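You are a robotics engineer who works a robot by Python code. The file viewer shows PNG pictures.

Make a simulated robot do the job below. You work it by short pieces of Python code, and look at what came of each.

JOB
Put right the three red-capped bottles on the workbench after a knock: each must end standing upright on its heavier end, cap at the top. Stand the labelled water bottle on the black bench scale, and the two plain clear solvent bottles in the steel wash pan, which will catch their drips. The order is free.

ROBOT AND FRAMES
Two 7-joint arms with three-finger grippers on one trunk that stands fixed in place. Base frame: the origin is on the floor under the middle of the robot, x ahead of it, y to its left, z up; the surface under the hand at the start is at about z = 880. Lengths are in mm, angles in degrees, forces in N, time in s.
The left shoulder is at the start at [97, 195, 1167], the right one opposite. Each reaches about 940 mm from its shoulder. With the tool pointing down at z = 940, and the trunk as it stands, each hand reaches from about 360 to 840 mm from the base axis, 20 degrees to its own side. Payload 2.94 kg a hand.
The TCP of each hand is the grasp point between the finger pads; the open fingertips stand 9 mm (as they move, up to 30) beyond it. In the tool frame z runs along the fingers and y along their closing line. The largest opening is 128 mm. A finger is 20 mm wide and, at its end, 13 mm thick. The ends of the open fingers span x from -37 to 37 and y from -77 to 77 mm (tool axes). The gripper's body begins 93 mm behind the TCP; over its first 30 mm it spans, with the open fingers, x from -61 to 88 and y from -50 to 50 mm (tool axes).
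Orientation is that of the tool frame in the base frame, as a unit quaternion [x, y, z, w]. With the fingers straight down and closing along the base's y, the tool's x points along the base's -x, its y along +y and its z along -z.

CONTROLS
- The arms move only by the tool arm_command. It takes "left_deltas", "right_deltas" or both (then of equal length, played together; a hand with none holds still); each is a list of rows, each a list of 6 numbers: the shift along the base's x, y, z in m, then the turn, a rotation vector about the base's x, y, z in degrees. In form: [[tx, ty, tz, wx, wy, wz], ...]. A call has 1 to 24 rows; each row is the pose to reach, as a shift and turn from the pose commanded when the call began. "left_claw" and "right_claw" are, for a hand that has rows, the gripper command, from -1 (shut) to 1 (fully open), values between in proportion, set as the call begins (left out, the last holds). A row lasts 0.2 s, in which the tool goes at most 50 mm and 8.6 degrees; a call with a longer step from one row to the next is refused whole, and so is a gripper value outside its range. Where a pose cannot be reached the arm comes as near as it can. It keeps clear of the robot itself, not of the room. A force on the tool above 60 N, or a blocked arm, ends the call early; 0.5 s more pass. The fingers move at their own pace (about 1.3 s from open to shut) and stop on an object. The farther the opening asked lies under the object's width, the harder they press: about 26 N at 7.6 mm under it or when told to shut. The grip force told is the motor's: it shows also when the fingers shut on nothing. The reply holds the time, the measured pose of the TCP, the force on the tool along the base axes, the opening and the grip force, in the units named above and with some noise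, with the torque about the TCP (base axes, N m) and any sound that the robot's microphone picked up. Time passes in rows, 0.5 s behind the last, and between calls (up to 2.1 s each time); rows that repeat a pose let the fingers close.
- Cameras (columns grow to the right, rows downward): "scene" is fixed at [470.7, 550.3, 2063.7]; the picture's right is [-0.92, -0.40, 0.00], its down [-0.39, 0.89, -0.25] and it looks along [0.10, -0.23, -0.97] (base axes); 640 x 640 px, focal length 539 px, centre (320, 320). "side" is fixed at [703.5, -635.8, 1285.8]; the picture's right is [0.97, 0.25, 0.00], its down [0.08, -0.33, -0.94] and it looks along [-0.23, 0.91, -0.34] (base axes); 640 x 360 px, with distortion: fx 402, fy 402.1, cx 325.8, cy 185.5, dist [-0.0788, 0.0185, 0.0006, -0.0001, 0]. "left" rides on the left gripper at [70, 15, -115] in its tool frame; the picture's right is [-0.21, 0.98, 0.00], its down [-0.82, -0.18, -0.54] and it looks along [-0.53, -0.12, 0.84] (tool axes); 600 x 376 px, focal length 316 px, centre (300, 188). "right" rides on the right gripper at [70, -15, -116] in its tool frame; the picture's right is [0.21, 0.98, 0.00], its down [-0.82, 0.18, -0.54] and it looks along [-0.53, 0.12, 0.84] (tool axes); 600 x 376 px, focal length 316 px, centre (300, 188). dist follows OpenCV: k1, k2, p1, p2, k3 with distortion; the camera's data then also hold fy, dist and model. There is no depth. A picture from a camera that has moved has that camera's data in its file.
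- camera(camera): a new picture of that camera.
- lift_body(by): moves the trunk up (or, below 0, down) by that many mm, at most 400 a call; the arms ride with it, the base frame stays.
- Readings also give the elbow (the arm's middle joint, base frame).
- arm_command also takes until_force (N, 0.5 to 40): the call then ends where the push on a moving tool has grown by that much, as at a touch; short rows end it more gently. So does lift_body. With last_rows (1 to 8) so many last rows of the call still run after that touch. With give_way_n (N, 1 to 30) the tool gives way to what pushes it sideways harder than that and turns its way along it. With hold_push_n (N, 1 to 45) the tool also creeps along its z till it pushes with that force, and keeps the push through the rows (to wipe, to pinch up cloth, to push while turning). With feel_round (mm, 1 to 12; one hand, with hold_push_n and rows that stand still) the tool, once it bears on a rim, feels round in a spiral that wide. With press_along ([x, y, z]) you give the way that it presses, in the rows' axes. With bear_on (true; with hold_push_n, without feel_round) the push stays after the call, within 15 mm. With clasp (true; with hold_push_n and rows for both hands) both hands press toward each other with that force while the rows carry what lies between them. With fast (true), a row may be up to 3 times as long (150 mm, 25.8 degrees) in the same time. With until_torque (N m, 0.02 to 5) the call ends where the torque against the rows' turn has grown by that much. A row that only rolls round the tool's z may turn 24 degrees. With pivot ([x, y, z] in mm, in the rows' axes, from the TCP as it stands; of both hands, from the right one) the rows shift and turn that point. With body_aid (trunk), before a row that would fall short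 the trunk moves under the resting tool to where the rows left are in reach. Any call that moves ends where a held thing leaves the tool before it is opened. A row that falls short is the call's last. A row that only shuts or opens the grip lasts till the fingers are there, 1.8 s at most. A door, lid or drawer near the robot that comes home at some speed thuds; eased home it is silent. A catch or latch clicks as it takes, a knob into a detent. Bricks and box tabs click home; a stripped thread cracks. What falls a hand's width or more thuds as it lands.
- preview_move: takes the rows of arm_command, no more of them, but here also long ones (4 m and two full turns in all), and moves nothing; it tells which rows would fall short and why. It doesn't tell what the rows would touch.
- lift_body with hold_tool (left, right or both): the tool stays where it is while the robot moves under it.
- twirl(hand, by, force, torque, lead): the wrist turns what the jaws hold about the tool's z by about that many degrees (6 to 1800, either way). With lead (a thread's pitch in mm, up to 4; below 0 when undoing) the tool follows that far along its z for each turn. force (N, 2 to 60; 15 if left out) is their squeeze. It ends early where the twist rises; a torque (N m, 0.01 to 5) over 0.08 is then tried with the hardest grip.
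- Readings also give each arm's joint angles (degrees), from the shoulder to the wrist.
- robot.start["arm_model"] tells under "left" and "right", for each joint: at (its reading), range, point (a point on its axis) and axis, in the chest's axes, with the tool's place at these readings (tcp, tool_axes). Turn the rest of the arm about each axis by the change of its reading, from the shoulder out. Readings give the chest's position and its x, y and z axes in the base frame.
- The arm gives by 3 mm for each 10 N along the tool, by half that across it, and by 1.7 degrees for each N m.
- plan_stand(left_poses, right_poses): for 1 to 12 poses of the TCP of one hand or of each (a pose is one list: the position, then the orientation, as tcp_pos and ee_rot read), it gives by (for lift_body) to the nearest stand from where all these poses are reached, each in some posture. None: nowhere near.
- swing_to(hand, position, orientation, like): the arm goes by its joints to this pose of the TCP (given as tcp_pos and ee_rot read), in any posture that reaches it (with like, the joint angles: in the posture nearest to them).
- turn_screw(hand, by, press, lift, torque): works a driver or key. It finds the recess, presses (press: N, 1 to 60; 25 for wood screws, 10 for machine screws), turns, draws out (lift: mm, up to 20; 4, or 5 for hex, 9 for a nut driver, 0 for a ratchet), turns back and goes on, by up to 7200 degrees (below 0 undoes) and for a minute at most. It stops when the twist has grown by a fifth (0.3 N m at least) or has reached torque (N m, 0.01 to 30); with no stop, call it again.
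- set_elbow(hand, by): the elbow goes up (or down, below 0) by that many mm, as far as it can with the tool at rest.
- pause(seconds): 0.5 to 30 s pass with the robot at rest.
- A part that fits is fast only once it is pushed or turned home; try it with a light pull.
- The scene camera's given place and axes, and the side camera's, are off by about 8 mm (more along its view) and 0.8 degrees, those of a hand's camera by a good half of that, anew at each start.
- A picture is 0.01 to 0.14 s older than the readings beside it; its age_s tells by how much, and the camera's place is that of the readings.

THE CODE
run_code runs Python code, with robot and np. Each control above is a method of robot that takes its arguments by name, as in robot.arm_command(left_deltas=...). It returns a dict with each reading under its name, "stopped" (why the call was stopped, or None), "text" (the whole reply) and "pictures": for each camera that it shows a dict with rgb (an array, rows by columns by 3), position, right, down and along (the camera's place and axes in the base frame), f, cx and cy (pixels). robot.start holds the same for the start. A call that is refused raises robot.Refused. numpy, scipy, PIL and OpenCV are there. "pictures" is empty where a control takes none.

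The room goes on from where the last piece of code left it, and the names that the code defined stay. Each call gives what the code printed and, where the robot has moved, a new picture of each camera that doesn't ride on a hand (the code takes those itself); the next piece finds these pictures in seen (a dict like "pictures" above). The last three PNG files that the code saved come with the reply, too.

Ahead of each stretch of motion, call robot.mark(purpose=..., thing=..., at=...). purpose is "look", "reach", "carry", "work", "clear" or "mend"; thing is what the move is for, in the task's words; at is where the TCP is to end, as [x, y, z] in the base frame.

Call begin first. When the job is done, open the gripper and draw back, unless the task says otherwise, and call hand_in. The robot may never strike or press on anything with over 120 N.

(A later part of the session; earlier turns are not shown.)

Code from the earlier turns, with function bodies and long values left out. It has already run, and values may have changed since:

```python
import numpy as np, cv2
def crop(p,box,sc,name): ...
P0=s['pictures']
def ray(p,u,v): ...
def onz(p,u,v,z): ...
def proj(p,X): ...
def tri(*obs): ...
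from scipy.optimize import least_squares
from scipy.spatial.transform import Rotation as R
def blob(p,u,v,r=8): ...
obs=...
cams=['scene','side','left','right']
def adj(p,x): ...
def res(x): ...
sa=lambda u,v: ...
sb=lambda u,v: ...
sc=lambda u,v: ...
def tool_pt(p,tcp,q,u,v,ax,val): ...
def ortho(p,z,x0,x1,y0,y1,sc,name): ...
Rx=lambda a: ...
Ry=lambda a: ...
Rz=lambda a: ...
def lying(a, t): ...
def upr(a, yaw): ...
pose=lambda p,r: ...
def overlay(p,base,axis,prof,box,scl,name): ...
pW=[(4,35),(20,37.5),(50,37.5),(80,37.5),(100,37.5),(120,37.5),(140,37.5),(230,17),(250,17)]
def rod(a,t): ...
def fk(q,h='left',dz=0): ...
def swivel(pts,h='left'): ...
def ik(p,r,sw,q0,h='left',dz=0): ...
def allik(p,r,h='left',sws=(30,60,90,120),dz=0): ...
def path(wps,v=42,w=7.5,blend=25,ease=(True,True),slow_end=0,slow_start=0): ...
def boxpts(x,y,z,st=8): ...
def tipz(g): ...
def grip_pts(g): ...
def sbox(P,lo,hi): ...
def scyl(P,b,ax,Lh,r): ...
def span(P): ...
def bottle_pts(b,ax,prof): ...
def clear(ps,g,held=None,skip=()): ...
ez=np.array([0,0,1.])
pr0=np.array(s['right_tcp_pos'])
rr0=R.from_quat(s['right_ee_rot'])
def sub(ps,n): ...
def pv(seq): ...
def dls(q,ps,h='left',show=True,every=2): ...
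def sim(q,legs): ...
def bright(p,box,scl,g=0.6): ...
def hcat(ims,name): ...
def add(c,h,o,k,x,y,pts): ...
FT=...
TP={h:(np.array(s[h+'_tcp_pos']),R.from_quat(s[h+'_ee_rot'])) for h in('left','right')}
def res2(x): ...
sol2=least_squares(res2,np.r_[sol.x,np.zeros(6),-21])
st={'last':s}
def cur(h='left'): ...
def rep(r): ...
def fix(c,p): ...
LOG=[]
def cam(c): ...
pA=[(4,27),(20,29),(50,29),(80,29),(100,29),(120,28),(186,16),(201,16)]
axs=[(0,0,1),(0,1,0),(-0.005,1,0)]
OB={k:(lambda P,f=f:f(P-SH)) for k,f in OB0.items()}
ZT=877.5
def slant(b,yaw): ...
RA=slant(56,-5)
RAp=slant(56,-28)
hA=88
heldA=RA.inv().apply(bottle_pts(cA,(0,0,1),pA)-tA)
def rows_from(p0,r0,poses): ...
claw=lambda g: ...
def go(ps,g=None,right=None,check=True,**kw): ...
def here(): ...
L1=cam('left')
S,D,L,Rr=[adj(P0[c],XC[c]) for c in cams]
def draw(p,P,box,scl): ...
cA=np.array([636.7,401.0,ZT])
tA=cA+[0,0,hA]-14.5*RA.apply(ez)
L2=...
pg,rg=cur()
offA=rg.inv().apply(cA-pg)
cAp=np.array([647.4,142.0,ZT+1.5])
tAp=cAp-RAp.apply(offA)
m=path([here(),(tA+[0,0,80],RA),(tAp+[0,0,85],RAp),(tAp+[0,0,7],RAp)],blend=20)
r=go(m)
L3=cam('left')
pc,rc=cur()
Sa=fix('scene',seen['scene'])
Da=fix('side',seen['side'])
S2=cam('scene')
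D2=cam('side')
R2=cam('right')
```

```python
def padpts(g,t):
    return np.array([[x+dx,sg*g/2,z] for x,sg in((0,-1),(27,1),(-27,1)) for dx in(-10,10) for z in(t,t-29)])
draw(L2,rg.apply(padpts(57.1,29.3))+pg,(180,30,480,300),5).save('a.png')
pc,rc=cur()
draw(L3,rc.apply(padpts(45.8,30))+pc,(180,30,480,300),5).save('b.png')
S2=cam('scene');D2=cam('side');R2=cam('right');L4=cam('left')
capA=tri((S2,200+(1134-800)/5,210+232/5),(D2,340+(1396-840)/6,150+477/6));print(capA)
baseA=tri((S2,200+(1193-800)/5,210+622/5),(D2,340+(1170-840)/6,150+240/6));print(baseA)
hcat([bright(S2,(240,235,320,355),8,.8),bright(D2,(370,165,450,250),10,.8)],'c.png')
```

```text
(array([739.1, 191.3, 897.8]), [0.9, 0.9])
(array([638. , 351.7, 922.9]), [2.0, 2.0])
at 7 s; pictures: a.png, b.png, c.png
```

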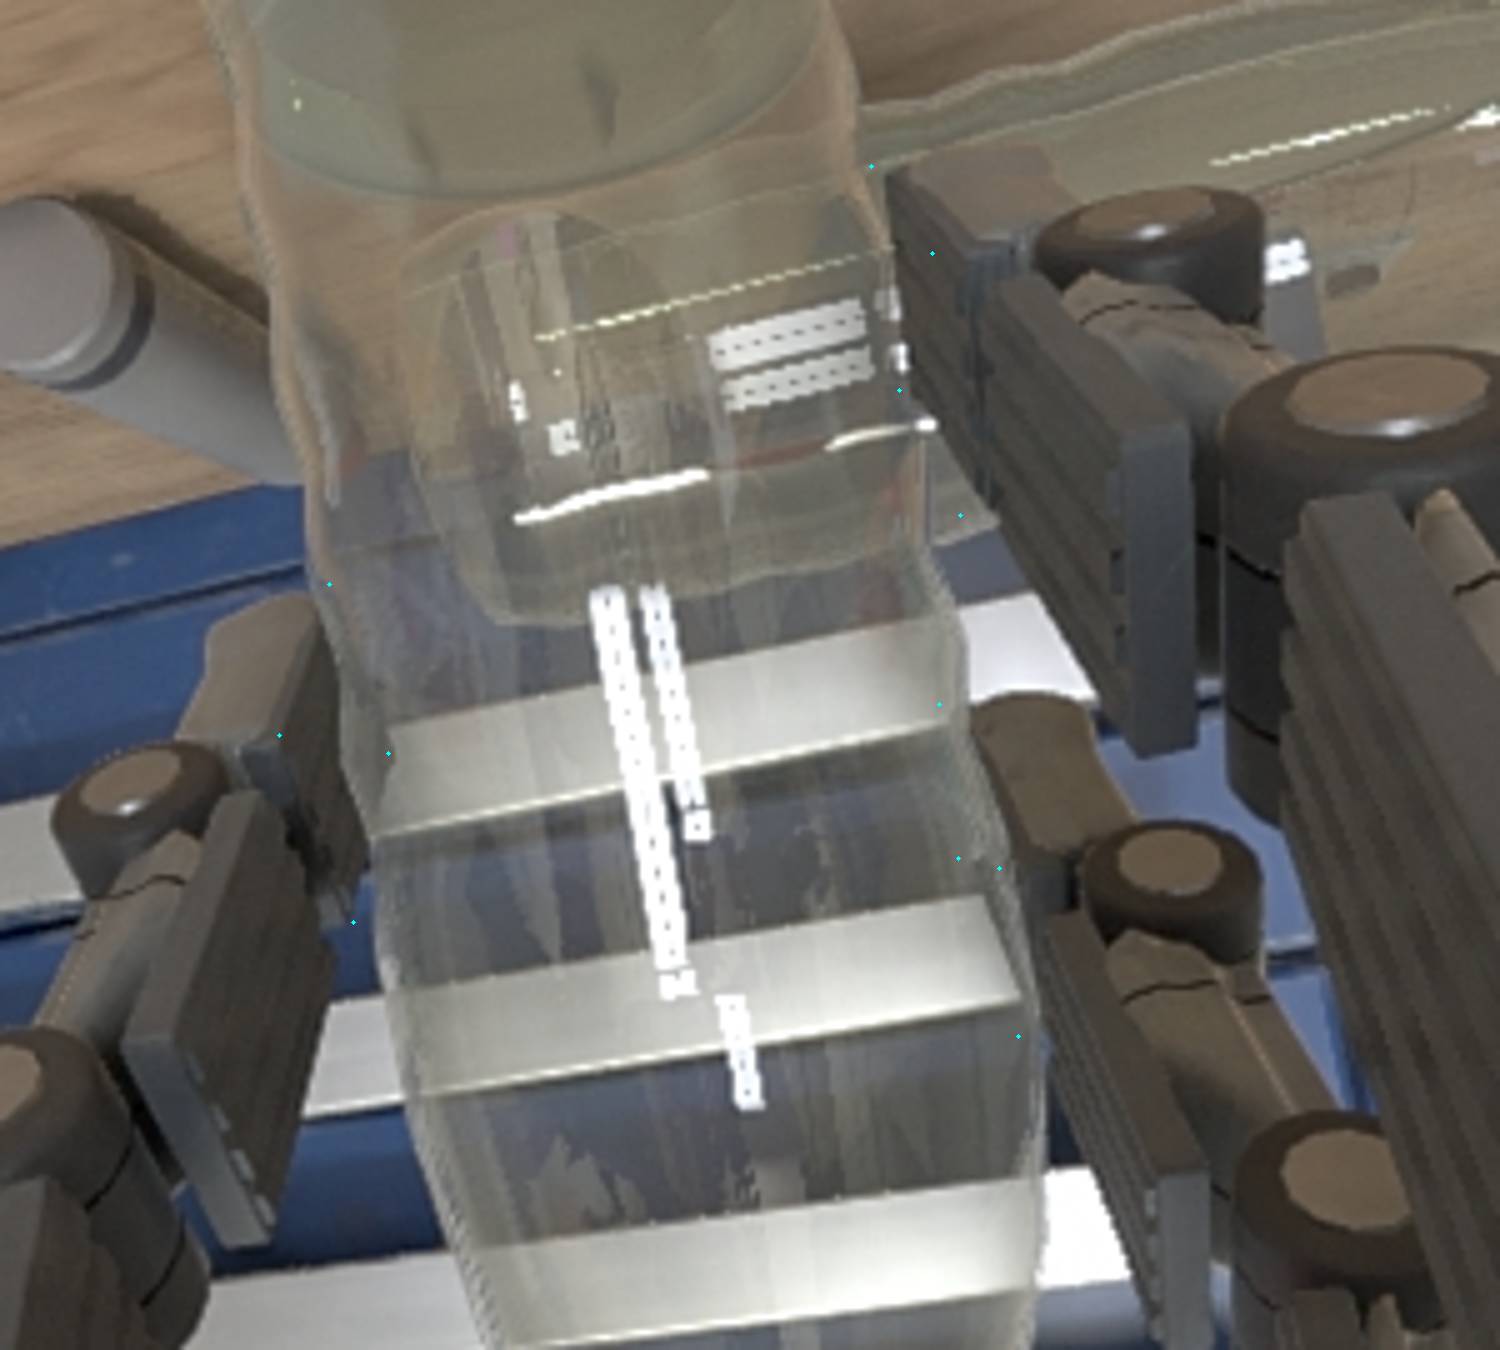

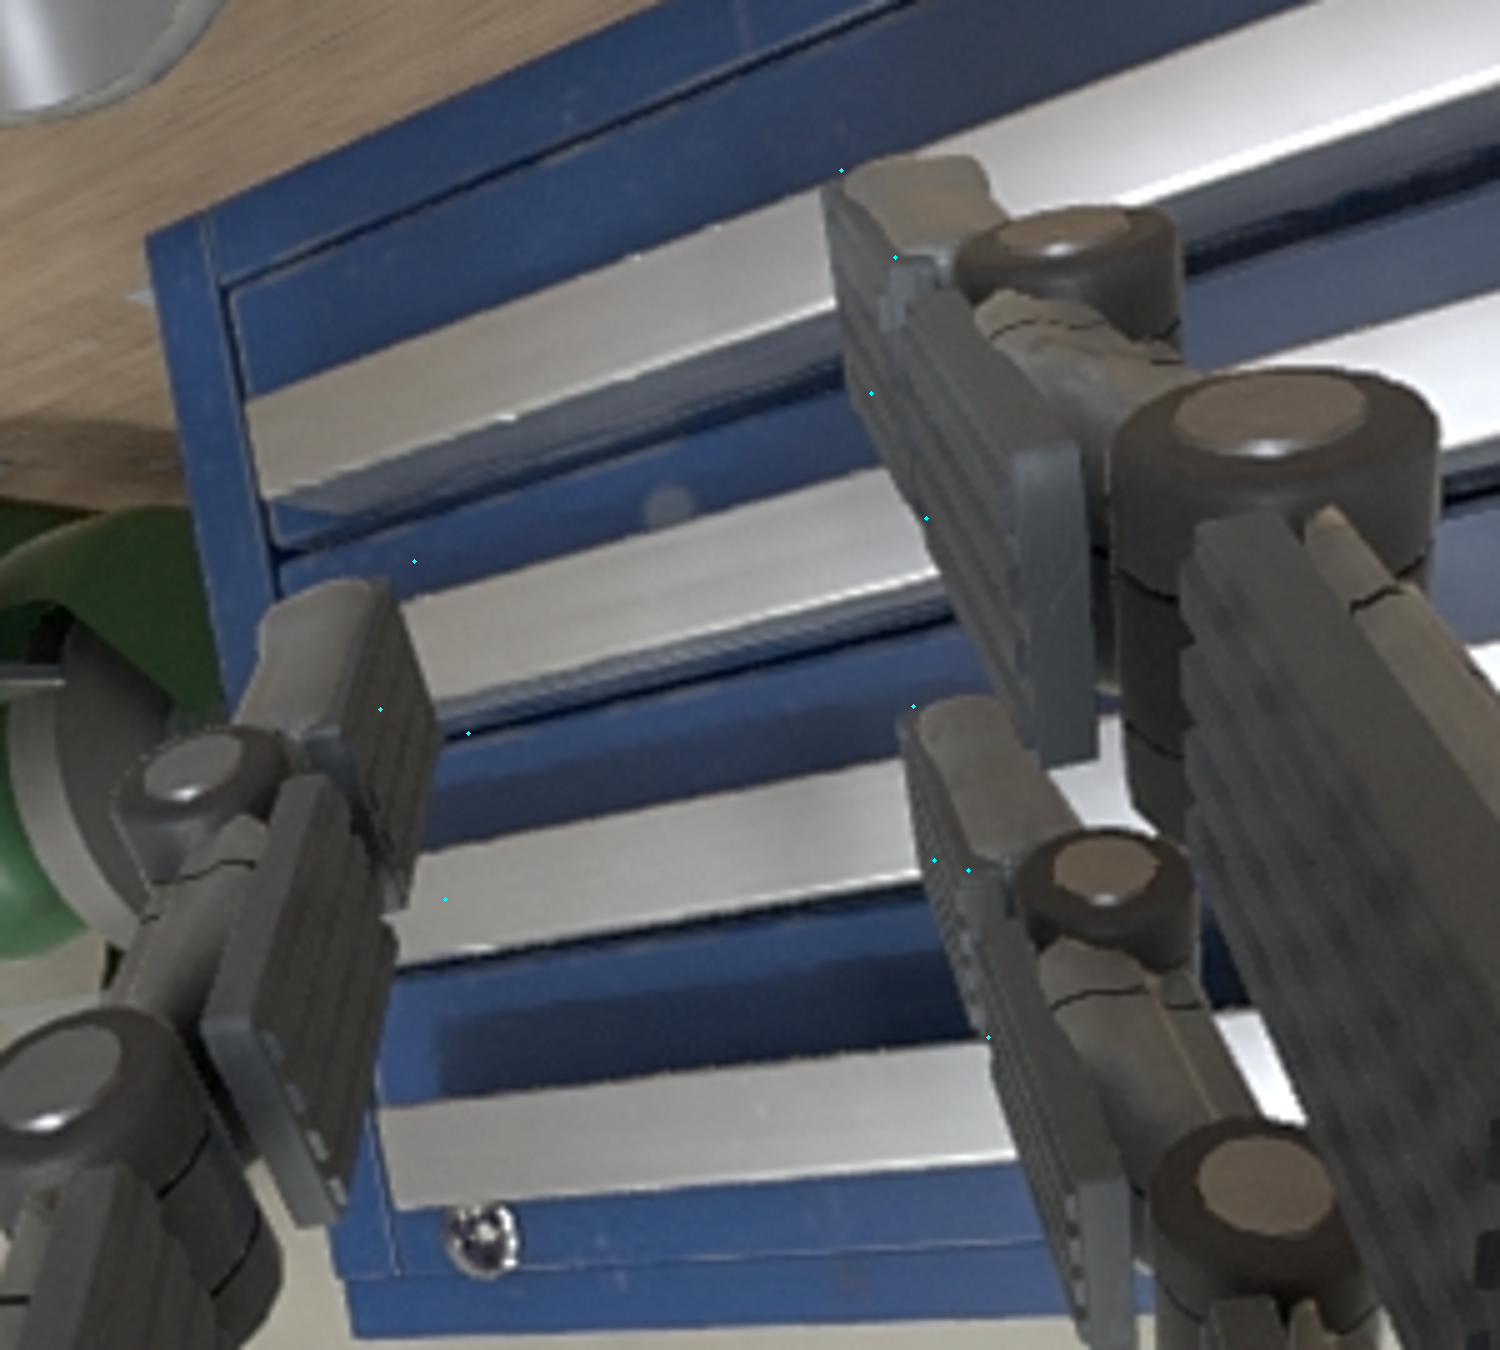

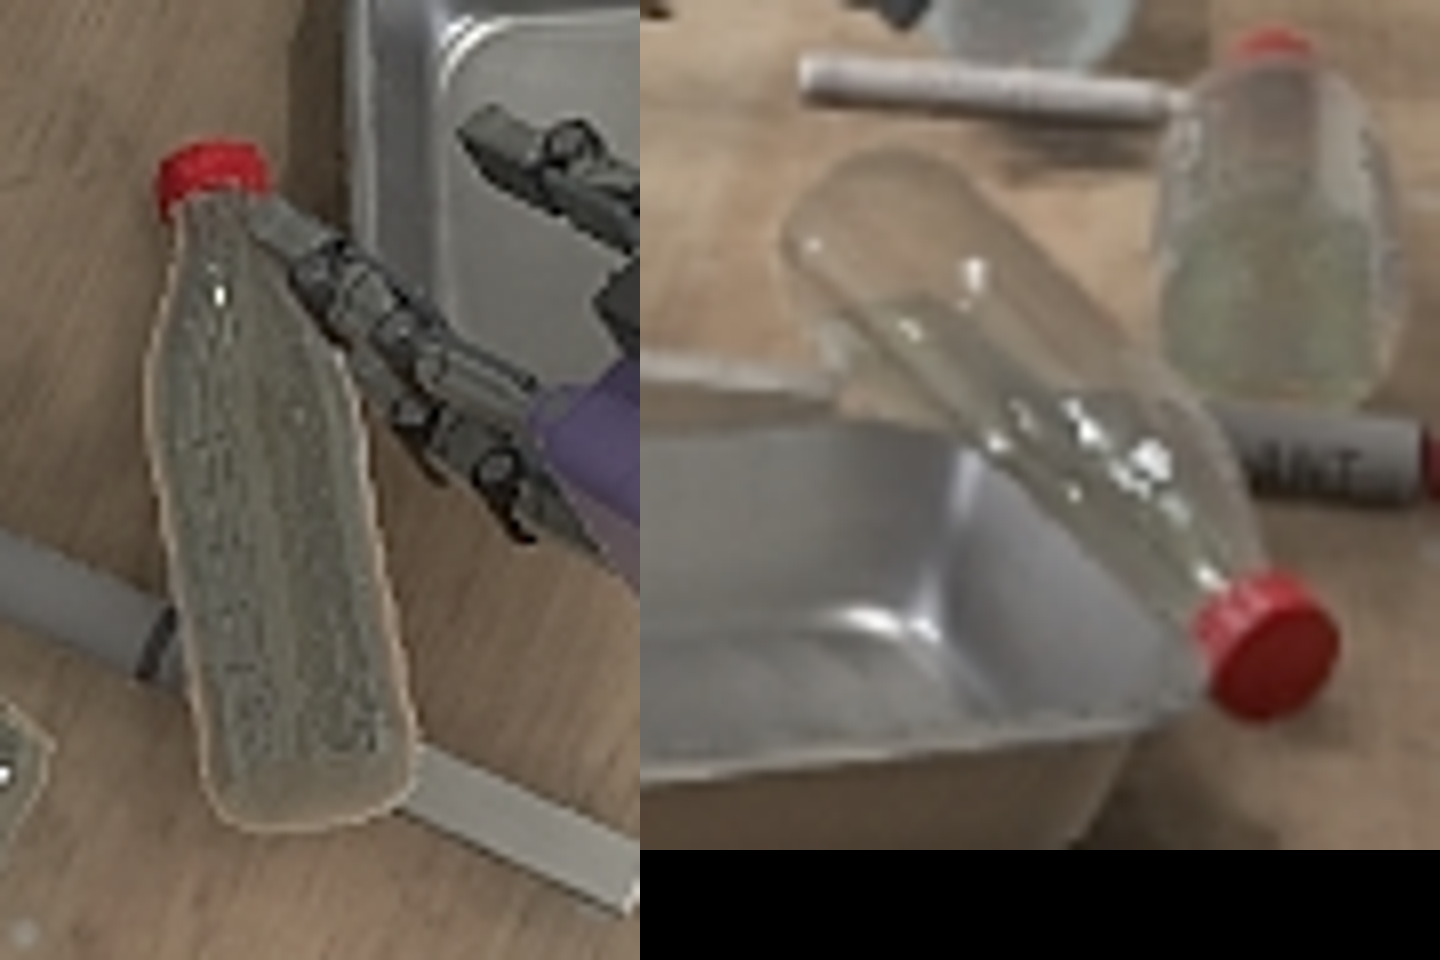

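```python
for nm,p,(pp,rr),pts in(('load',L2,(pg,rg),[(887,175,37),(968,243,37),(1000,280,37),(1128,440,37),(968,710,-17),(1028,870,-17),(322,603,10),(268,757,10),(255,793,10),(160,1045,10)]),
                       ('free',L3,(pc,rc),[(822,185,37),(890,260,37),(925,292,37),(1015,455,37),(897,715,-17),(960,875,-17),(388,580,10),(342,735,10),(325,775,10),(250,1025,10)])):
    print(nm,[tool_pt(p,pp,rr.as_quat(),180+u/5,30+v/5,0,x).round(1).tolist() for u,v,x in pts])
s8=lambda u,v:(240+u/8,235+v/8);d10=lambda u,v:(370+(u-640)/10,165+v/10)
# silhouette points of the cylindrical body, and cap centre
sil=[(S2,s8(*uv)) for uv in[(150,470),(170,600),(198,760),(375,440),(395,590),(417,740)]]+[(D2,d10(*uv)) for uv in[(800,295),(900,392),(980,178),(1080,272),(1150,345)]]
def fr(x):
    b,c=x[:3],x[3:6];ax=(c-b)/np.linalg.norm(c-b);r=[]
    for p,uv in sil:
        o,d=ray(p,*uv);n=np.cross(d,ax);n/=np.linalg.norm(n);r.append(abs((b-o)@n)-x[6])
    r+=list((proj(S2,c-7*ax)-s8(216,178))*2.2)+list((proj(D2,c)-d10(1278,658))*2.2)
    return np.r_[r,np.linalg.norm(c-b)-201]
so=least_squares(fr,[635,355,923,742,186,897,29]);print(so.x,so.fun)
bA,cA_top=so.x[:3],so.x[3:6];aA=(cA_top-bA)/np.linalg.norm(cA_top-bA);print(aA.round(3).tolist(),np.degrees(np.arctan2(aA[1],aA[0])),np.degrees(np.arcsin(aA[2])))
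overlay(S2,[bA],[aA],[pA],(240,235,320,355),8,'a.png');overlay(D2,[bA],[aA],[pA],(370,165,450,250),10,'b.png');overlay(R2,[bA],[aA],[pA],(400,130,600,290),5,'c.png')
```

```text
load [[37.0, 29.3, 25.2], [37.0, 31.2, 1.0], [37.0, 31.3, -8.7], [37.0, 31.3, -37.9], [-17.0, 31.1, 27.2], [-17.0, 30.8, -0.6], [10.0, -28.7, 25.2], [10.0, -29.0, -3.0], [10.0, -29.1, -8.3], [10.0, -29.9, -37.3]]
free [[37.0, 20.8, 26.4], [37.0, 22.5, 0.7], [37.0, 23.4, -8.1], [37.0, 22.8, -37.0], [-17.0, 21.0, 28.9], [-17.0, 22.0, 0.5], [10.0, -25.2, 26.9], [10.0, -25.7, -2.1], [10.0, -26.3, -8.0], [10.0, -26.8, -37.1]]
[633.2 352.5 933.9 741.5 187.3 896.7  28.7] [ 2.5  2.   0.6  2.9  1.6  0.8 -1.1 -4.  -2.6 -1.2 -1.5  0.9  0.4  0.8
  0.  -0. ]
[0.539, -0.822, -0.185] -56.751757230332935 -10.679270440477202
at 7 s; pictures: a.png, b.png, c.png
```

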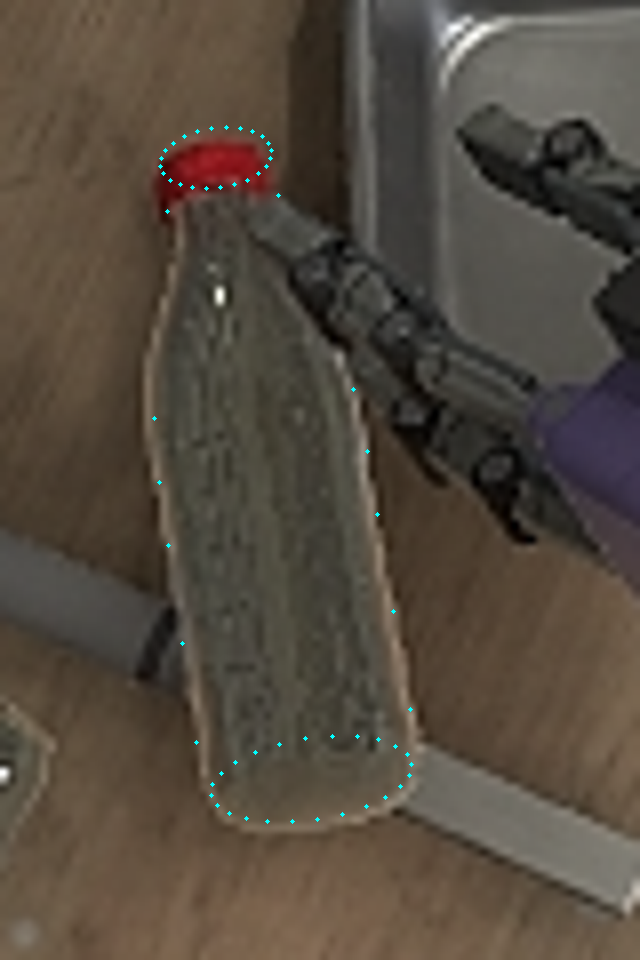

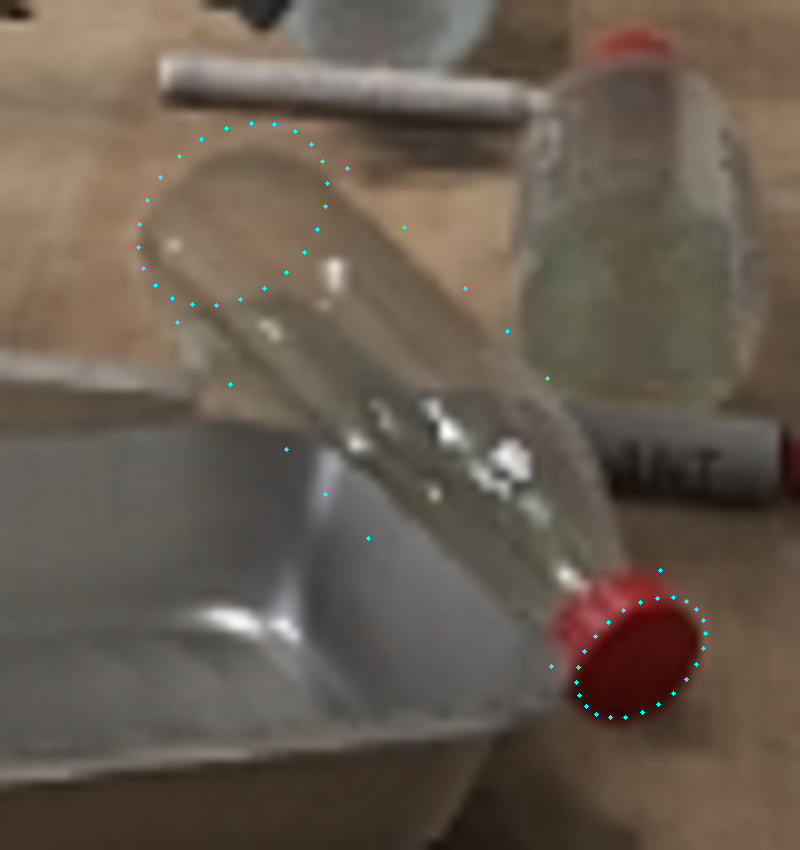

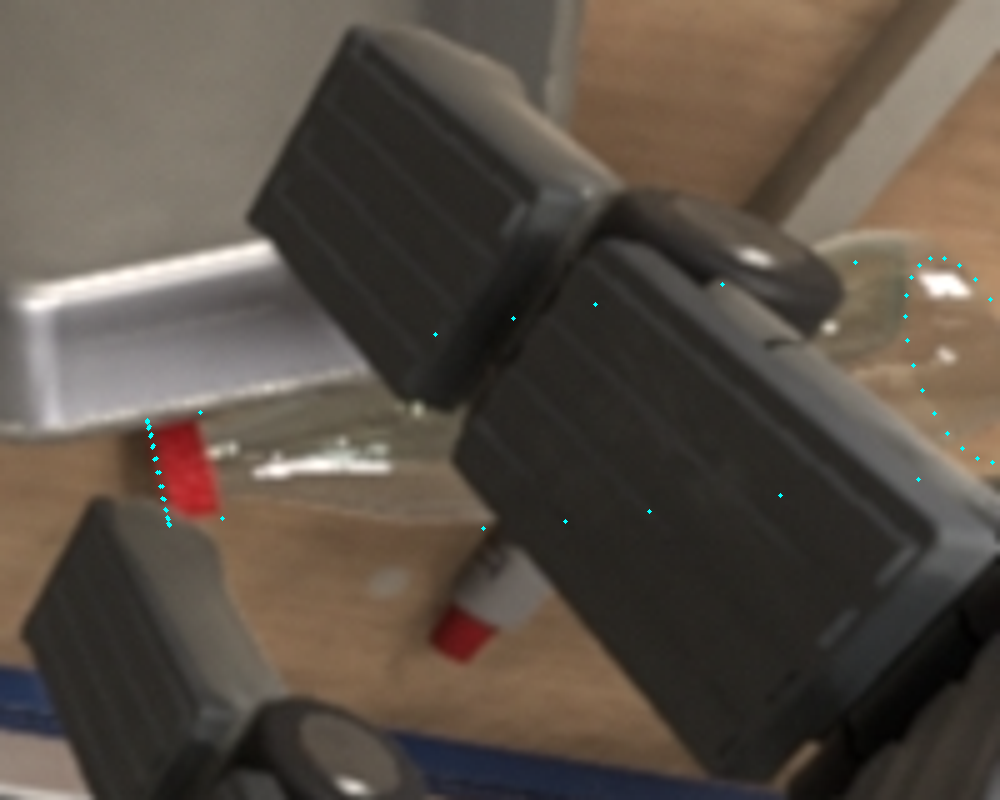

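```python
sil=[(S2,s8(*uv)) for uv in[(144,410),(168,590),(199,760),(362,395),(395,590),(417,740)]]+[(D2,d10(*uv)) for uv in[(800,295),(980,178),(1080,272),(1150,345)]]+[(R2,(400+450/5,130+522/5)),(R2,(400+850/5,130+233/5))]
def fr(x):
    b,c=x[:3],x[3:6];ax=(c-b)/np.linalg.norm(c-b);r=[]
    for p,uv in sil:
        o,d=ray(p,*uv);n=np.cross(d,ax);n/=np.linalg.norm(n);r.append(abs((b-o)@n)-x[6])
    r+=list((proj(S2,c-7*ax)-s8(215,186))*2.2)+list((proj(D2,c)-d10(1278,660))*2.2)
    return np.r_[r,np.linalg.norm(c-b)-201]
so=least_squares(fr,[635,355,923,742,186,897,29],loss='soft_l1');print(so.x,so.fun)
bA,cA_top=so.x[:3],so.x[3:6];aA=(cA_top-bA)/np.linalg.norm(cA_top-bA);print(aA.round(3).tolist(),np.degrees(np.arctan2(aA[1],aA[0])),np.degrees(np.arcsin(aA[2])))
ortho(S2,921,520,820,120,420,3.5,'a.png')
G=np.array([[x,y,z] for x in(70,90,110) for y in(-45,-15,15) for z in(-125,)])
G2=np.array([[x,15,z] for x in(70,90,110) for z in(-100,-120,-140)])
hcat([draw(S,rr0.apply(G)+pr0,(360,50,480,150),7),draw(D2,rc.apply(G2)+pc,(305,100,385,180),9)],'b.png')
print('sealant',tri((S,*sa(418,121)),(L,643/2,549/2),(Rr,988/2,511/2),(D,*sb(808,609))),tri((S,*sa(582,189)),(L1,424/2,126/2),(L2,374/2,175/2)))
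print('chalk',tri((S,*sa(655,260)),(L2,318/2,102/2),(L1,401/2,61/2)),tri((S,*sa(668,229)),(L2,257/2,122/2),(L1,359/2,74/2)))
```

```text
[631.9 354.3 928.5 741.2 188.9 895.   30. ] [ 0.3  1.  -0.6  0.5  0.4 -0.5 -6.2  0.   0.5 -0.3 -2.7  3.7  1.   0.3
  0.3  0.4  0. ]
[0.544, -0.823, -0.167] -56.53899032257401 -9.599549084044552
sealant (array([785.3, 322.3, 890.8]), [0.4, 1.1, 0.2, 1.0]) (array([683.8, 322.6, 893.1]), [0.5, 0.5, 0.9])
chalk (array([628.4, 342.8, 897.5]), [1.0, 0.3, 0.8]) (array([629.6, 324.8, 896.7]), [0.1, 0.2, 0.3])
at 7 s; pictures: a.png, b.png
```

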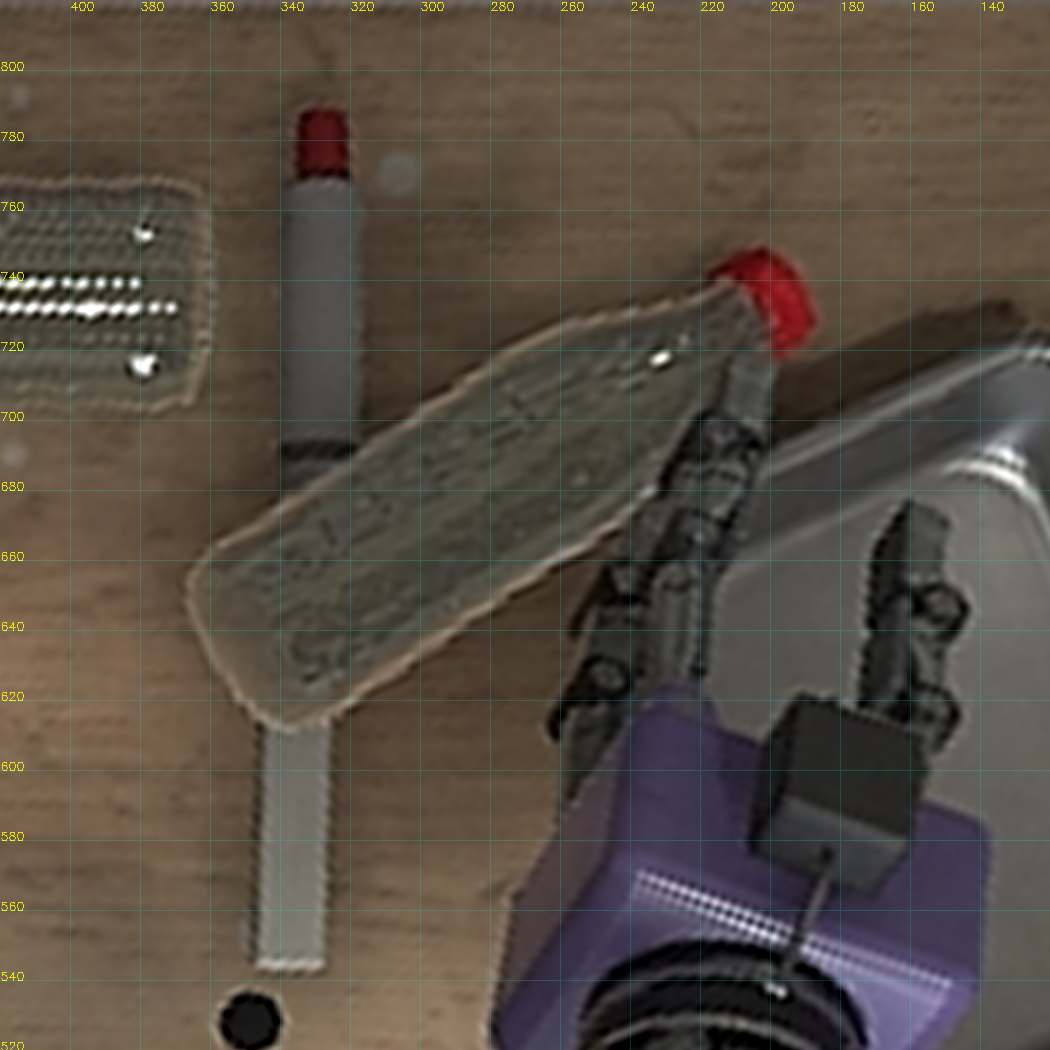

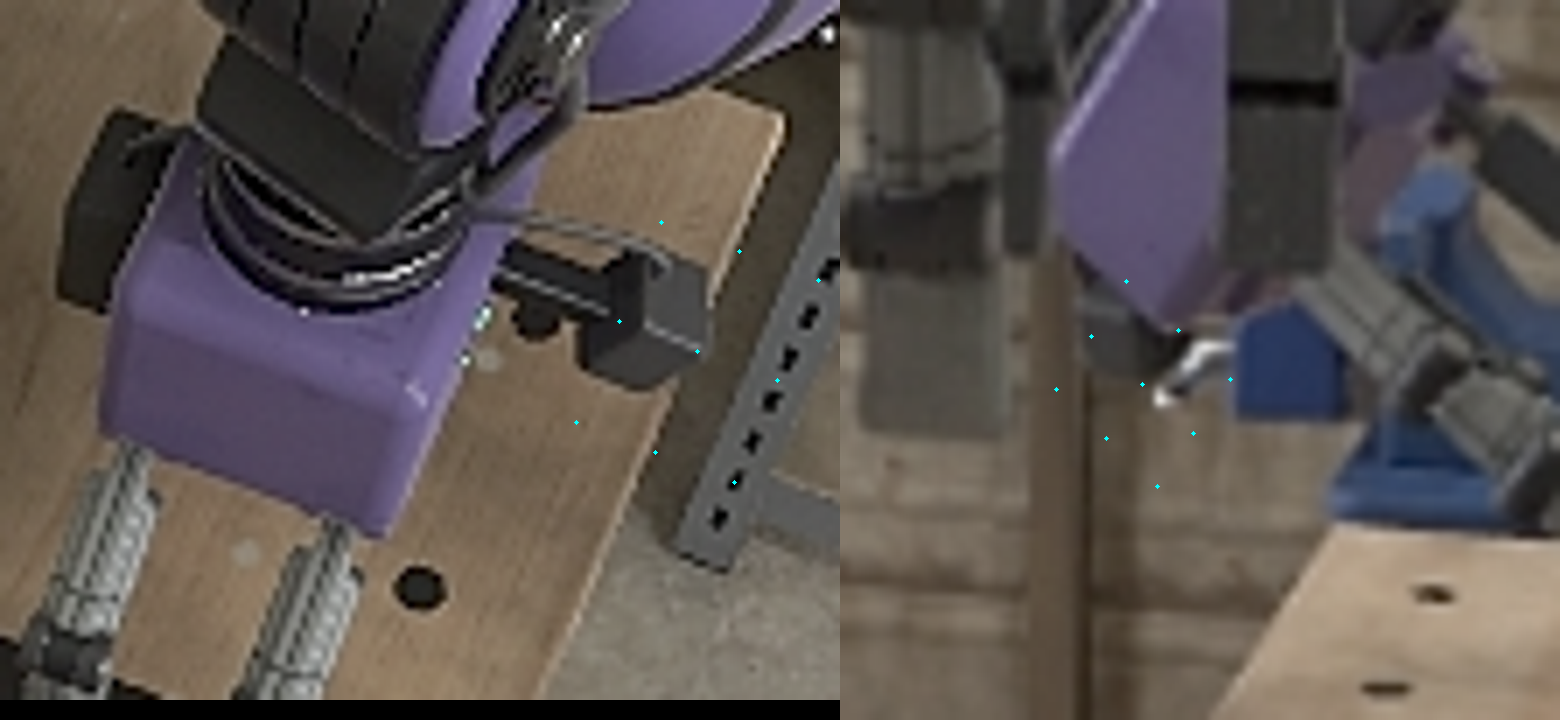

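```python
def tipz(g): return min(29,30-(57.15-np.sqrt(57.15**2-((g-39.4)/2)**2)))
def grip_pts(g):
    h=g/2;t=tipz(g);P=[]
    for x,sg in(((-10,10),-1),((17,37),1),((-37,-17),1)):
        P.append(boxpts(x,sorted((sg*h,sg*(h+13))),(t-25,t),5))
        P.append(boxpts((x[0]-1.5,x[1]+1.5),sorted((sg*h,sg*(h+21))),(-55,t-25),5))
        P.append(boxpts(x,sorted((sg*20,sg*(h+10))),(-90,-55)))
    P.append(boxpts((-41,41),(-41,41),(-165,-93),10));P.append(boxpts((-45,45),(-45,45),(-283,-165),12));P.append(boxpts((-61,-41),(-22,22),(-145,-98)));P.append(boxpts((41,90),(0,32),(-142,-108)))
    return np.concatenate(P)
for k in('A','Ap','small'):OB.pop(k,None)
OB['chalk']=lambda P:sbox(P,(544,323,877),(631,344,898))
OB['tube']=lambda P:scyl(P,(681,322.5,890),(1,0,0),115,12.5)
OB['marker']=lambda P:scyl(P,(588,611,887),(1,0,0),140,9)
def armclear(q,ps):
    o=dls(q,ps,show=False);out={}
    for k,f in OB.items():
        ds=[]
        for a in o:
            pts=fk(a)[2];u=np.linspace(0,1,12);Pp=pts[3]+np.outer(u,pts[5]-pts[3]);ds.append((f(Pp)-np.interp(u,[0,.3,.6,.85,1],[65,60,72,55,50])).min())
        if min(ds)<80:out[k]=(round(float(min(ds))),int(np.argmin(ds)))
    o=np.array(o);print('   forearm',out,'end',o[-1].round(),'min',o.min(0).round(),'max',o.max(0).round(),'step',np.abs(np.diff(o,axis=0)).max().round());return o[-1]
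def graspR(ax,a,t,w_hint,camcap):
    n=-ez+ax*ax[2];n/=np.linalg.norm(n);w=np.cross(ax,n);w*=np.sign(w@w_hint);a,t=np.radians([a,t])
    z=np.cos(a)*(np.cos(t)*n+np.sin(t)*w)-np.sin(a)*ax;x=ax if camcap else -ax;x=x-z*(x@z);x/=np.linalg.norm(x)
    return R.from_matrix(np.c_[x,np.cross(z,x),z])
def upright(rg,ax,yaw):
    r=R.align_vectors([ez],[ax])[0]*rg;z=r.apply(ez);return Rz(yaw-np.degrees(np.arctan2(z[1],z[0])))*r
for h0,a,t,zc in[(78,14,8,10),(75,14,8,10),(75,14,12,10),(72,15,10,10)]:
    RA=graspR(aA,a,t,[1,0,0],False);tA=bA+h0*aA-zc*RA.apply(ez);print(h0,a,t,zc)
    clear([(tA-k*RA.apply(ez),RA) for k in(90,60,30,15,0)],84);clear([(tA,RA)],58)
    RAp=upright(RA,aA,-50);offA=RA.inv().apply(bA-tA);cAp=np.array([645,146.5,ZT+1.5]);tAp=cAp-RAp.apply(offA)
    clear([(tAp,RAp)],84)
```

```text
78 14 8 10
5 rows; wrist 605 617 {'hand-bench': (13, 4), 'hand-box': (44, 0), 'hand-pan': (0, 3), 'hand-B': (13, 4), 'hand-chalk': (41, 4), 'hand-tube': (3, 4)}
1 rows; wrist 605 605 {'hand-bench': (10, 0), 'hand-box': (45, 0), 'hand-pan': (5, 0), 'hand-B': (24, 0), 'hand-chalk': (35, 0), 'hand-tube': (4, 0)}
1 rows; wrist 442 442 {'hand-bench': (21, 0), 'hand-pan': (2, 0), 'hand-chalk': (28, 0)}
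75 14 8 10
5 rows; wrist 603 616 {'hand-bench': (13, 4), 'hand-box': (46, 0), 'hand-pan': (3, 4), 'hand-B': (12, 4), 'hand-chalk': (39, 4), 'hand-tube': (2, 4)}
1 rows; wrist 603 603 {'hand-bench': (11, 0), 'hand-box': (46, 0), 'hand-pan': (7, 0), 'hand-B': (23, 0), 'hand-chalk': (32, 0), 'hand-tube': (2, 0)}
1 rows; wrist 443 443 {'hand-bench': (18, 0), 'hand-pan': (1, 0), 'hand-chalk': (27, 0)}
75 14 12 10
5 rows; wrist 589 597 {'hand-bench': (10, 4), 'hand-box': (54, 0), 'hand-pan': (1, 3), 'hand-B': (14, 4), 'hand-chalk': (38, 4), 'hand-tube': (6, 4)}
1 rows; wrist 589 589 {'hand-bench': (9, 0), 'hand-pan': (5, 0), 'hand-B': (24, 0), 'hand-chalk': (31, 0), 'hand-tube': (4, 0)}
1 rows; wrist 443 443 {'hand-bench': (18, 0), 'hand-pan': (1, 0), 'hand-chalk': (27, 0)}
72 15 10 10
5 rows; wrist 597 608 {'hand-bench': (12, 4), 'hand-box': (50, 0), 'hand-pan': (4, 3), 'hand-B': (13, 4), 'hand-chalk': (36, 4), 'hand-tube': (3, 4)}
1 rows; wrist 597 597 {'hand-bench': (11, 0), 'hand-box': (52, 0), 'hand-pan': (8, 0), 'hand-B': (23, 0), 'hand-chalk': (29, 0), 'hand-tube': (1, 0)}
1 rows; wrist 443 443 {'hand-bench': (17, 0), 'hand-pan': (0, 0), 'hand-chalk': (26, 0)}
at 7 s; pictures: none, as the robot has not moved
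```

```python
OB['A']=lambda P:scyl(P,bA,aA,201,30)
RW=lying(-13,19.5);bW=np.array([658.9,642.3,915.0]);gW=bW+[-0.4,104,0];tW=gW-11.5*RW.apply(ez);preW=tW-75*RW.apply(ez)
m=path([here(),(preW-45*RW.apply(ez),RW),(preW,RW)]);clear(m,90)
q=armclear(st['last']['left_joint angles'],m+[(tW,RW)]);clear([(tW,RW)],90);clear([(tW,RW)],75)
n=len(m);prc,rrc=cur('right');e=(1-np.cos(np.pi*np.arange(1,n+1)/n))/2
mr=[(prc+f*(np.array([450,-340,1155])-prc),rrc) for f in e]
robot.mark(purpose='reach',thing='labelled water bottle',at=tW.round(1).tolist())
r=go(m,90,right=mr);print(r['right_tcp_pos'],r['right_joint angles'])
L5=cam('left');overlay(L5,[bW],[(-0.004,1,0)],[pW],(0,0,600,376),2,'a.png')
```

```text
15 rows; wrist 376 662 {'hand-W': (32, 14), 'hand-A': (60, 4)}
   forearm {} end [  91.   85.  -76.   35.  105.  -58. -116.] min [  91.   85.  -76.   35.   56.  -67. -116.] max [ 99. 112. -70. 127. 109. -32.  52.] step 22.0
1 rows; wrist 690 690 {'hand-bench': (5, 0), 'hand-vise': (24, 0), 'hand-W': (7, 0)}
1 rows; wrist 690 690 {'hand-bench': (4, 0), 'hand-vise': (26, 0), 'hand-W': (0, 0)}
t 10.1 stop None {'tcp_pos': [628.3, 724.9, 995.1], 'ee_rot': [0.679, 0.706, 0.198, 0.041], 'force': [-0.3, -0.1, 0.4], 'ft_torque': [-0.01, 0.01, -0.01], 'finger_gap': 89.8, 'grip_force': 0.2, 'joint angles': [94.5, 96.5, -75.3, 52.3, 100.5, -62.7, -107.2], 'elbow': [247.7, 523.2, 1231.1]} {} chest [58.5, 0.4, 1178.3]
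   err [-2.1 -1.9  0.7] [-0.1 -0.1 -0. ]
[449.5, -338.8, 1155.4] [108.6, 106.8, -51.4, 115.3, -64.6, 106.0, -138.5]
at 10 s; pictures: scene, side, a.png
```

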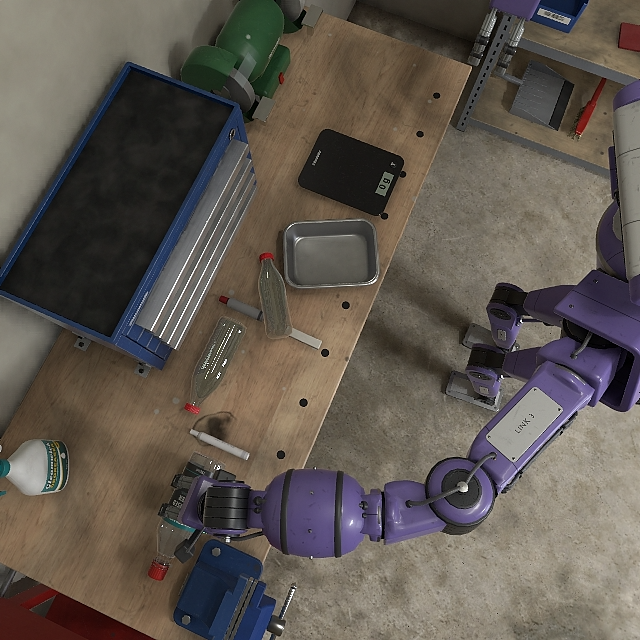

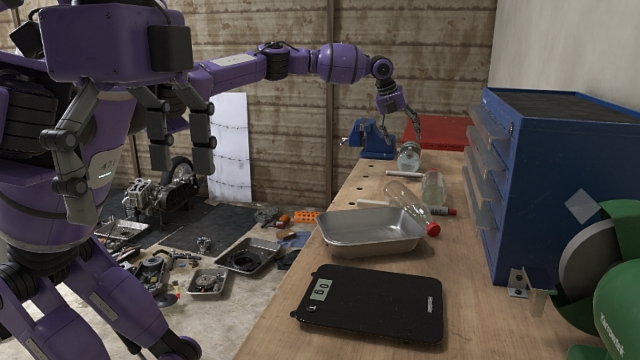

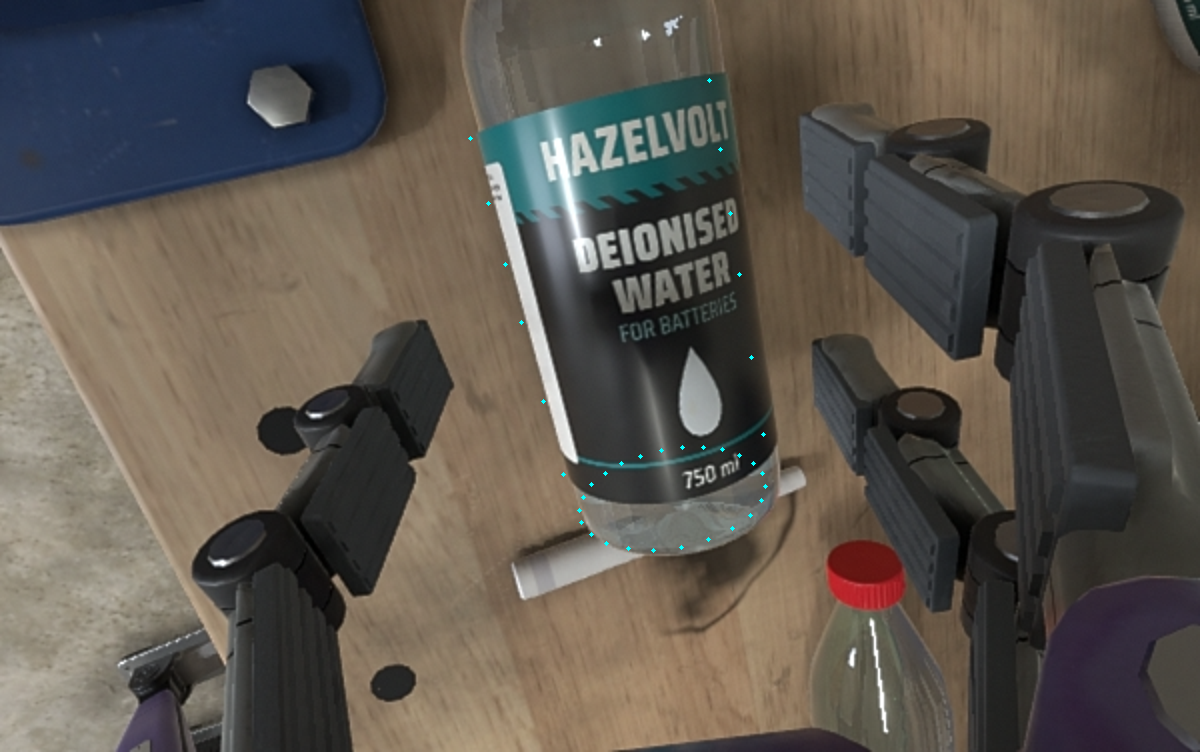

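```python
S5=cam('scene');D5=cam('side')
raw={'scene':(P0['scene'],None),'side':(P0['side'],None),'left':(P0['left'],TP['left']),'right':(P0['right'],TP['right'])}
ll=[(p,tp) for c,p,tp in LOG if c=='left'];print(len(ll))
raw.update(L1=ll[0],L2=ll[1],L3=ll[2],L5=ll[-1])
ob={k:dict(v) for k,v in obs.items()};h2=lambda u,v:(u/2,v/2)
ob['h571']['L5']=blob(L5,196.5,341.5,15)
ob['cap']['L1']=h2(671,558)
ob['Bcap']={'scene':sa(283.5,566),'L5':h2(866,562),'L1':h2(1012,59),'L2':h2(1148,86)}
ob['seal0']={'scene':sa(582,189),'L1':h2(424,126),'L2':h2(374,175)}
ob['ch1']={'scene':sa(655,260),'L2':h2(318,102),'L1':h2(401,61),'left':h2(629,408)}
ob['ch2']={'scene':sa(668,229),'L2':h2(257,122),'L1':h2(359,74),'left':h2(607,413)}
ob['drop']={'scene':sa(284,885),'L5':h2(693,347)}
ob['vbolt']={'scene':(130+517/6,500+312/6),'L5':h2(279,96)}
ob['mk']={'scene':sa(281,646),'L5':h2(803,477)}
ob['hd']={'scene':sa(222,316),'L1':h2(784,267),'left':h2(838,611)}
nm=list(ob)
FT2=list(FT)
for c,g,t,pts in[('L5',89.8,0,[(425,319,10,-1),(455,383,-10,-1),(801,114,37,1),(802,205,17,1),(811,341,-17,1),(812,399,-37,1)]),('L1',92,1,[(421,321,10,-1),(449,385,-10,-1),(808,112,37,1),(807,204,17,1),(818,341,-17,1),(817,399,-37,1)])]:
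    for u,v,x,sg in pts: FT2.append((c,'left',(x,sg*g/2,'t'),h2(u,v)))
def mk(x):
    Cc={};E={}
    for j,(c,(p,tp)) in enumerate(raw.items()):
        i=cams.index(c) if c in cams else 2;xx=x[6*i:6*i+6].copy();E[c]=x[27+3*j:30+3*j]
        if tp is not None:
            T=tp[1]*TP[cams[i]][1].inv();xx=np.r_[T.apply(xx[:3])+E[c],T.apply(xx[3:])]
        Cc[c]=adj(p,xx)
    return Cc,E
NB=27+3*len(raw)
def res3(x):
    Cc,E=mk(x);r=[]
    for n,Xi in zip(nm,x[NB:].reshape(-1,3)):
        for c,uv in ob[n].items(): r+=list((proj(Cc[c],Xi)-uv)/(0.4 if c in('scene','side') else 0.9))
        if (n[0]=='h' and n!='hd') or n.startswith('spot'): r.append((Xi[2]-x[24])/0.3)
    for c,h,t,uv in FT2:
        t=[t[0],t[1],x[25] if t[2] is None else x[26] if t[2]=='t' else t[2]];tp=raw[c][1] or TP[h]
        r+=list((proj(Cc[c],tp[0]+E[c]+tp[1].apply(t))-uv)/(2.5 if c!='side' else .6))
    for i in range(4):
        sp,sr=(6,0.5) if i<2 else (3,0.3);r+=list(x[6*i:6*i+3]/sp)+list(x[6*i+3:6*i+6]/sr)
    return np.r_[r,x[27:NB]/.5]
x0=np.r_[sol2.x[:25],-20,24,np.zeros(3*len(raw))];Cc,_=mk(x0)
x0=np.r_[x0,np.ravel([tri(*[(Cc[c],*uv) for c,uv in ob[n].items()])[0] for n in nm])]
sol3=least_squares(res3,x0,loss='soft_l1');print(sol3.cost,len(sol3.fun),np.round(sol3.x[:24].reshape(4,6),2).tolist(),sol3.x[24:27])
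for n,Xi,Xo in zip(nm,sol3.x[NB:].reshape(-1,3),x0[NB:].reshape(-1,3)):print(n,Xi,Xi-Xo)
Cc,_=mk(sol3.x)
def fitcyl(sil,x0,zt):
    def f(x):
        b=np.array([x[0],x0[1],x[1]]);ax=np.array([x[2],1,0]);ax=ax/np.linalg.norm(ax);r=[]
        for p,uv in sil:
            o,d=ray(p,*uv);n=np.cross(d,ax);n/=np.linalg.norm(n);r.append(abs((b-o)@n)-x[3])
        return np.r_[r,.5*(x[1]-x[3]-zt)]
    so=least_squares(f,[x0[0],x0[2],0,35]);print(so.x.round(3).tolist(),so.fun);return so.x
silW=[(Cc['L5'],h2(*uv)) for uv in[(479,133),(527,310),(574,484),(725,73),(751,260),(777,440)]]
fitcyl(silW,gW,sol3.x[24])
fitcyl(silW+[(Cc['scene'],sa(*uv)) for uv in[(272,768),(408,822),(170,997),(308,1048)]],gW,sol3.x[24])
```

```text
5
37.81915501362864 270 [[-8.89, -1.8, 0.79, 0.49, 0.54, -0.26], [-0.59, -0.08, -4.71, 0.18, -0.47, -0.08], [-0.15, -5.15, -5.9, 0.15, -0.4, -0.34], [-3.75, -3.88, 0.44, -0.04, -0.02, 0.06]] [878.2 -20.1  25.7]
h451 [532.2 460.7 878.2] [ 2.  -0.2  1. ]
h331 [532.2 340.5 878.3] [ 1.8 -0.3  0.5]
h211 [532.1 220.3 878.2] [ 1.6 -0.5  0.3]
h571 [532.  580.6 878.2] [1.3 0.3 1.8]
h691 [532.  701.  878.2] [2.5 0.4 1.3]
h-29 [532.  -19.6 878.3] [ 0.9 -0.3  0.7]
h-149 [ 531.5 -139.4  878.2] [0.5 0.1 1.2]
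lcd [560.8 -88.1 896.7] [ 0.9 -0.4  0.7]
cap [ 638.1  400.  1079.8] [ 1.8 -1.   1.2]
scap [787.  321.5 891.9] [ 1.7 -0.8  1.1]
spot [784.4 296.1 878.3] [ 1.8 -0.8  1.1]
spot2 [ 593.9 -247.9  878.2] [ 0.3 -0.1  0.8]
spot3 [583.6 449.6 878.2] [ 2.  -0.2  1.4]
logo [736.7 -86.8 897.7] [ 0.8 -0.8  1.1]
bolt [886.9 538.  884.1] [ 2.6 -1.   2.8]
Bcap [741.2 574.6 911. ] [ 0.6 -0.6  0.8]
seal0 [685.9 321.6 892.9] [ 2.1 -1.  -0.2]
ch1 [630.5 341.2 896.7] [ 2.  -1.  -0.2]
ch2 [631.3 323.6 896.3] [ 1.8 -0.8 -0.1]
drop [661.9 711.8 953.3] [ 1.6 -0.5 -1.3]
vbolt [572.3 803.6 901.9] [ 1.4 -3.1 16.6]
mk [729.  612.6 888.5] [ 1.2 -1.1 -0.3]
hd [813.  470.5 968.9] [ 3.1 -0.4  1.9]
[661.215, 915.89, -0.003, 37.65] [ 0.  -0.  -0.   0.1 -0.1  0.   0. ]
[660.367, 916.998, -0.01, 37.264] [-0.6 -0.2  0.3  0.9  0.4  0.1  0.   0.  -1.5  0.1  0.7]
at 10 s; pictures: none, as the robot has not moved
```

```python
XC={c:sol3.x[6*i:6*i+6].copy() for i,c in enumerate(cams)};ZT=878.2
dS=np.array([1.8,-0.5,0.8])
OB={k:(lambda P,f=f:f(P-dS)) for k,f in OB.items()}
rr=robot.camera(camera='left');print({k:v for k,v in rr.items() if k not in('pictures',)})
bW=np.array([661.5,642.3,915.9]);aW=np.array([-0.004,1,0]);gW=bW+104*aW;tW=gW-12*RW.apply(ez)
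st['cmd']=(cur()[0],RW)
m=path([here(),(tW-35*RW.apply(ez),RW),(tW,RW)],v=25,slow_end=.3);clear(m,90)
robot.mark(purpose='reach',thing='labelled water bottle',at=tW.round(1).tolist())
r=go(m)
L6=cam('left');overlay(L6,[bW],[aW],[pW],(0,0,600,376),2,'a.png')
D6=cam('side');bright(D6,(380,120,440,185),14,.8).save('b.png')
```

```text
{'stopped': None, 'text': 'taken', 'taken': ''}
6 rows; wrist 662 692 {'hand-bench': (5, 5), 'hand-vise': (24, 5), 'hand-W': (7, 5)}
t 11.6 stop None {'tcp_pos': [656.4, 745.4, 927.6], 'ee_rot': [0.679, 0.706, 0.197, 0.042], 'force': [0.1, -1.1, 0.4], 'ft_torque': [0.03, 0.01, 0.0], 'finger_gap': 89.8, 'grip_force': 0.1, 'joint angles': [89.8, 83.9, -73.2, 32.6, 103.9, -59.4, -117.3], 'elbow': [306.6, 499.6, 1179.9]} {} chest [58.4, 0.5, 1178.2]
   err [-0.8  1.8  0.7] [-0.2 -0.1 -0.1]
at 12 s; pictures: scene, side, a.png, b.png
```

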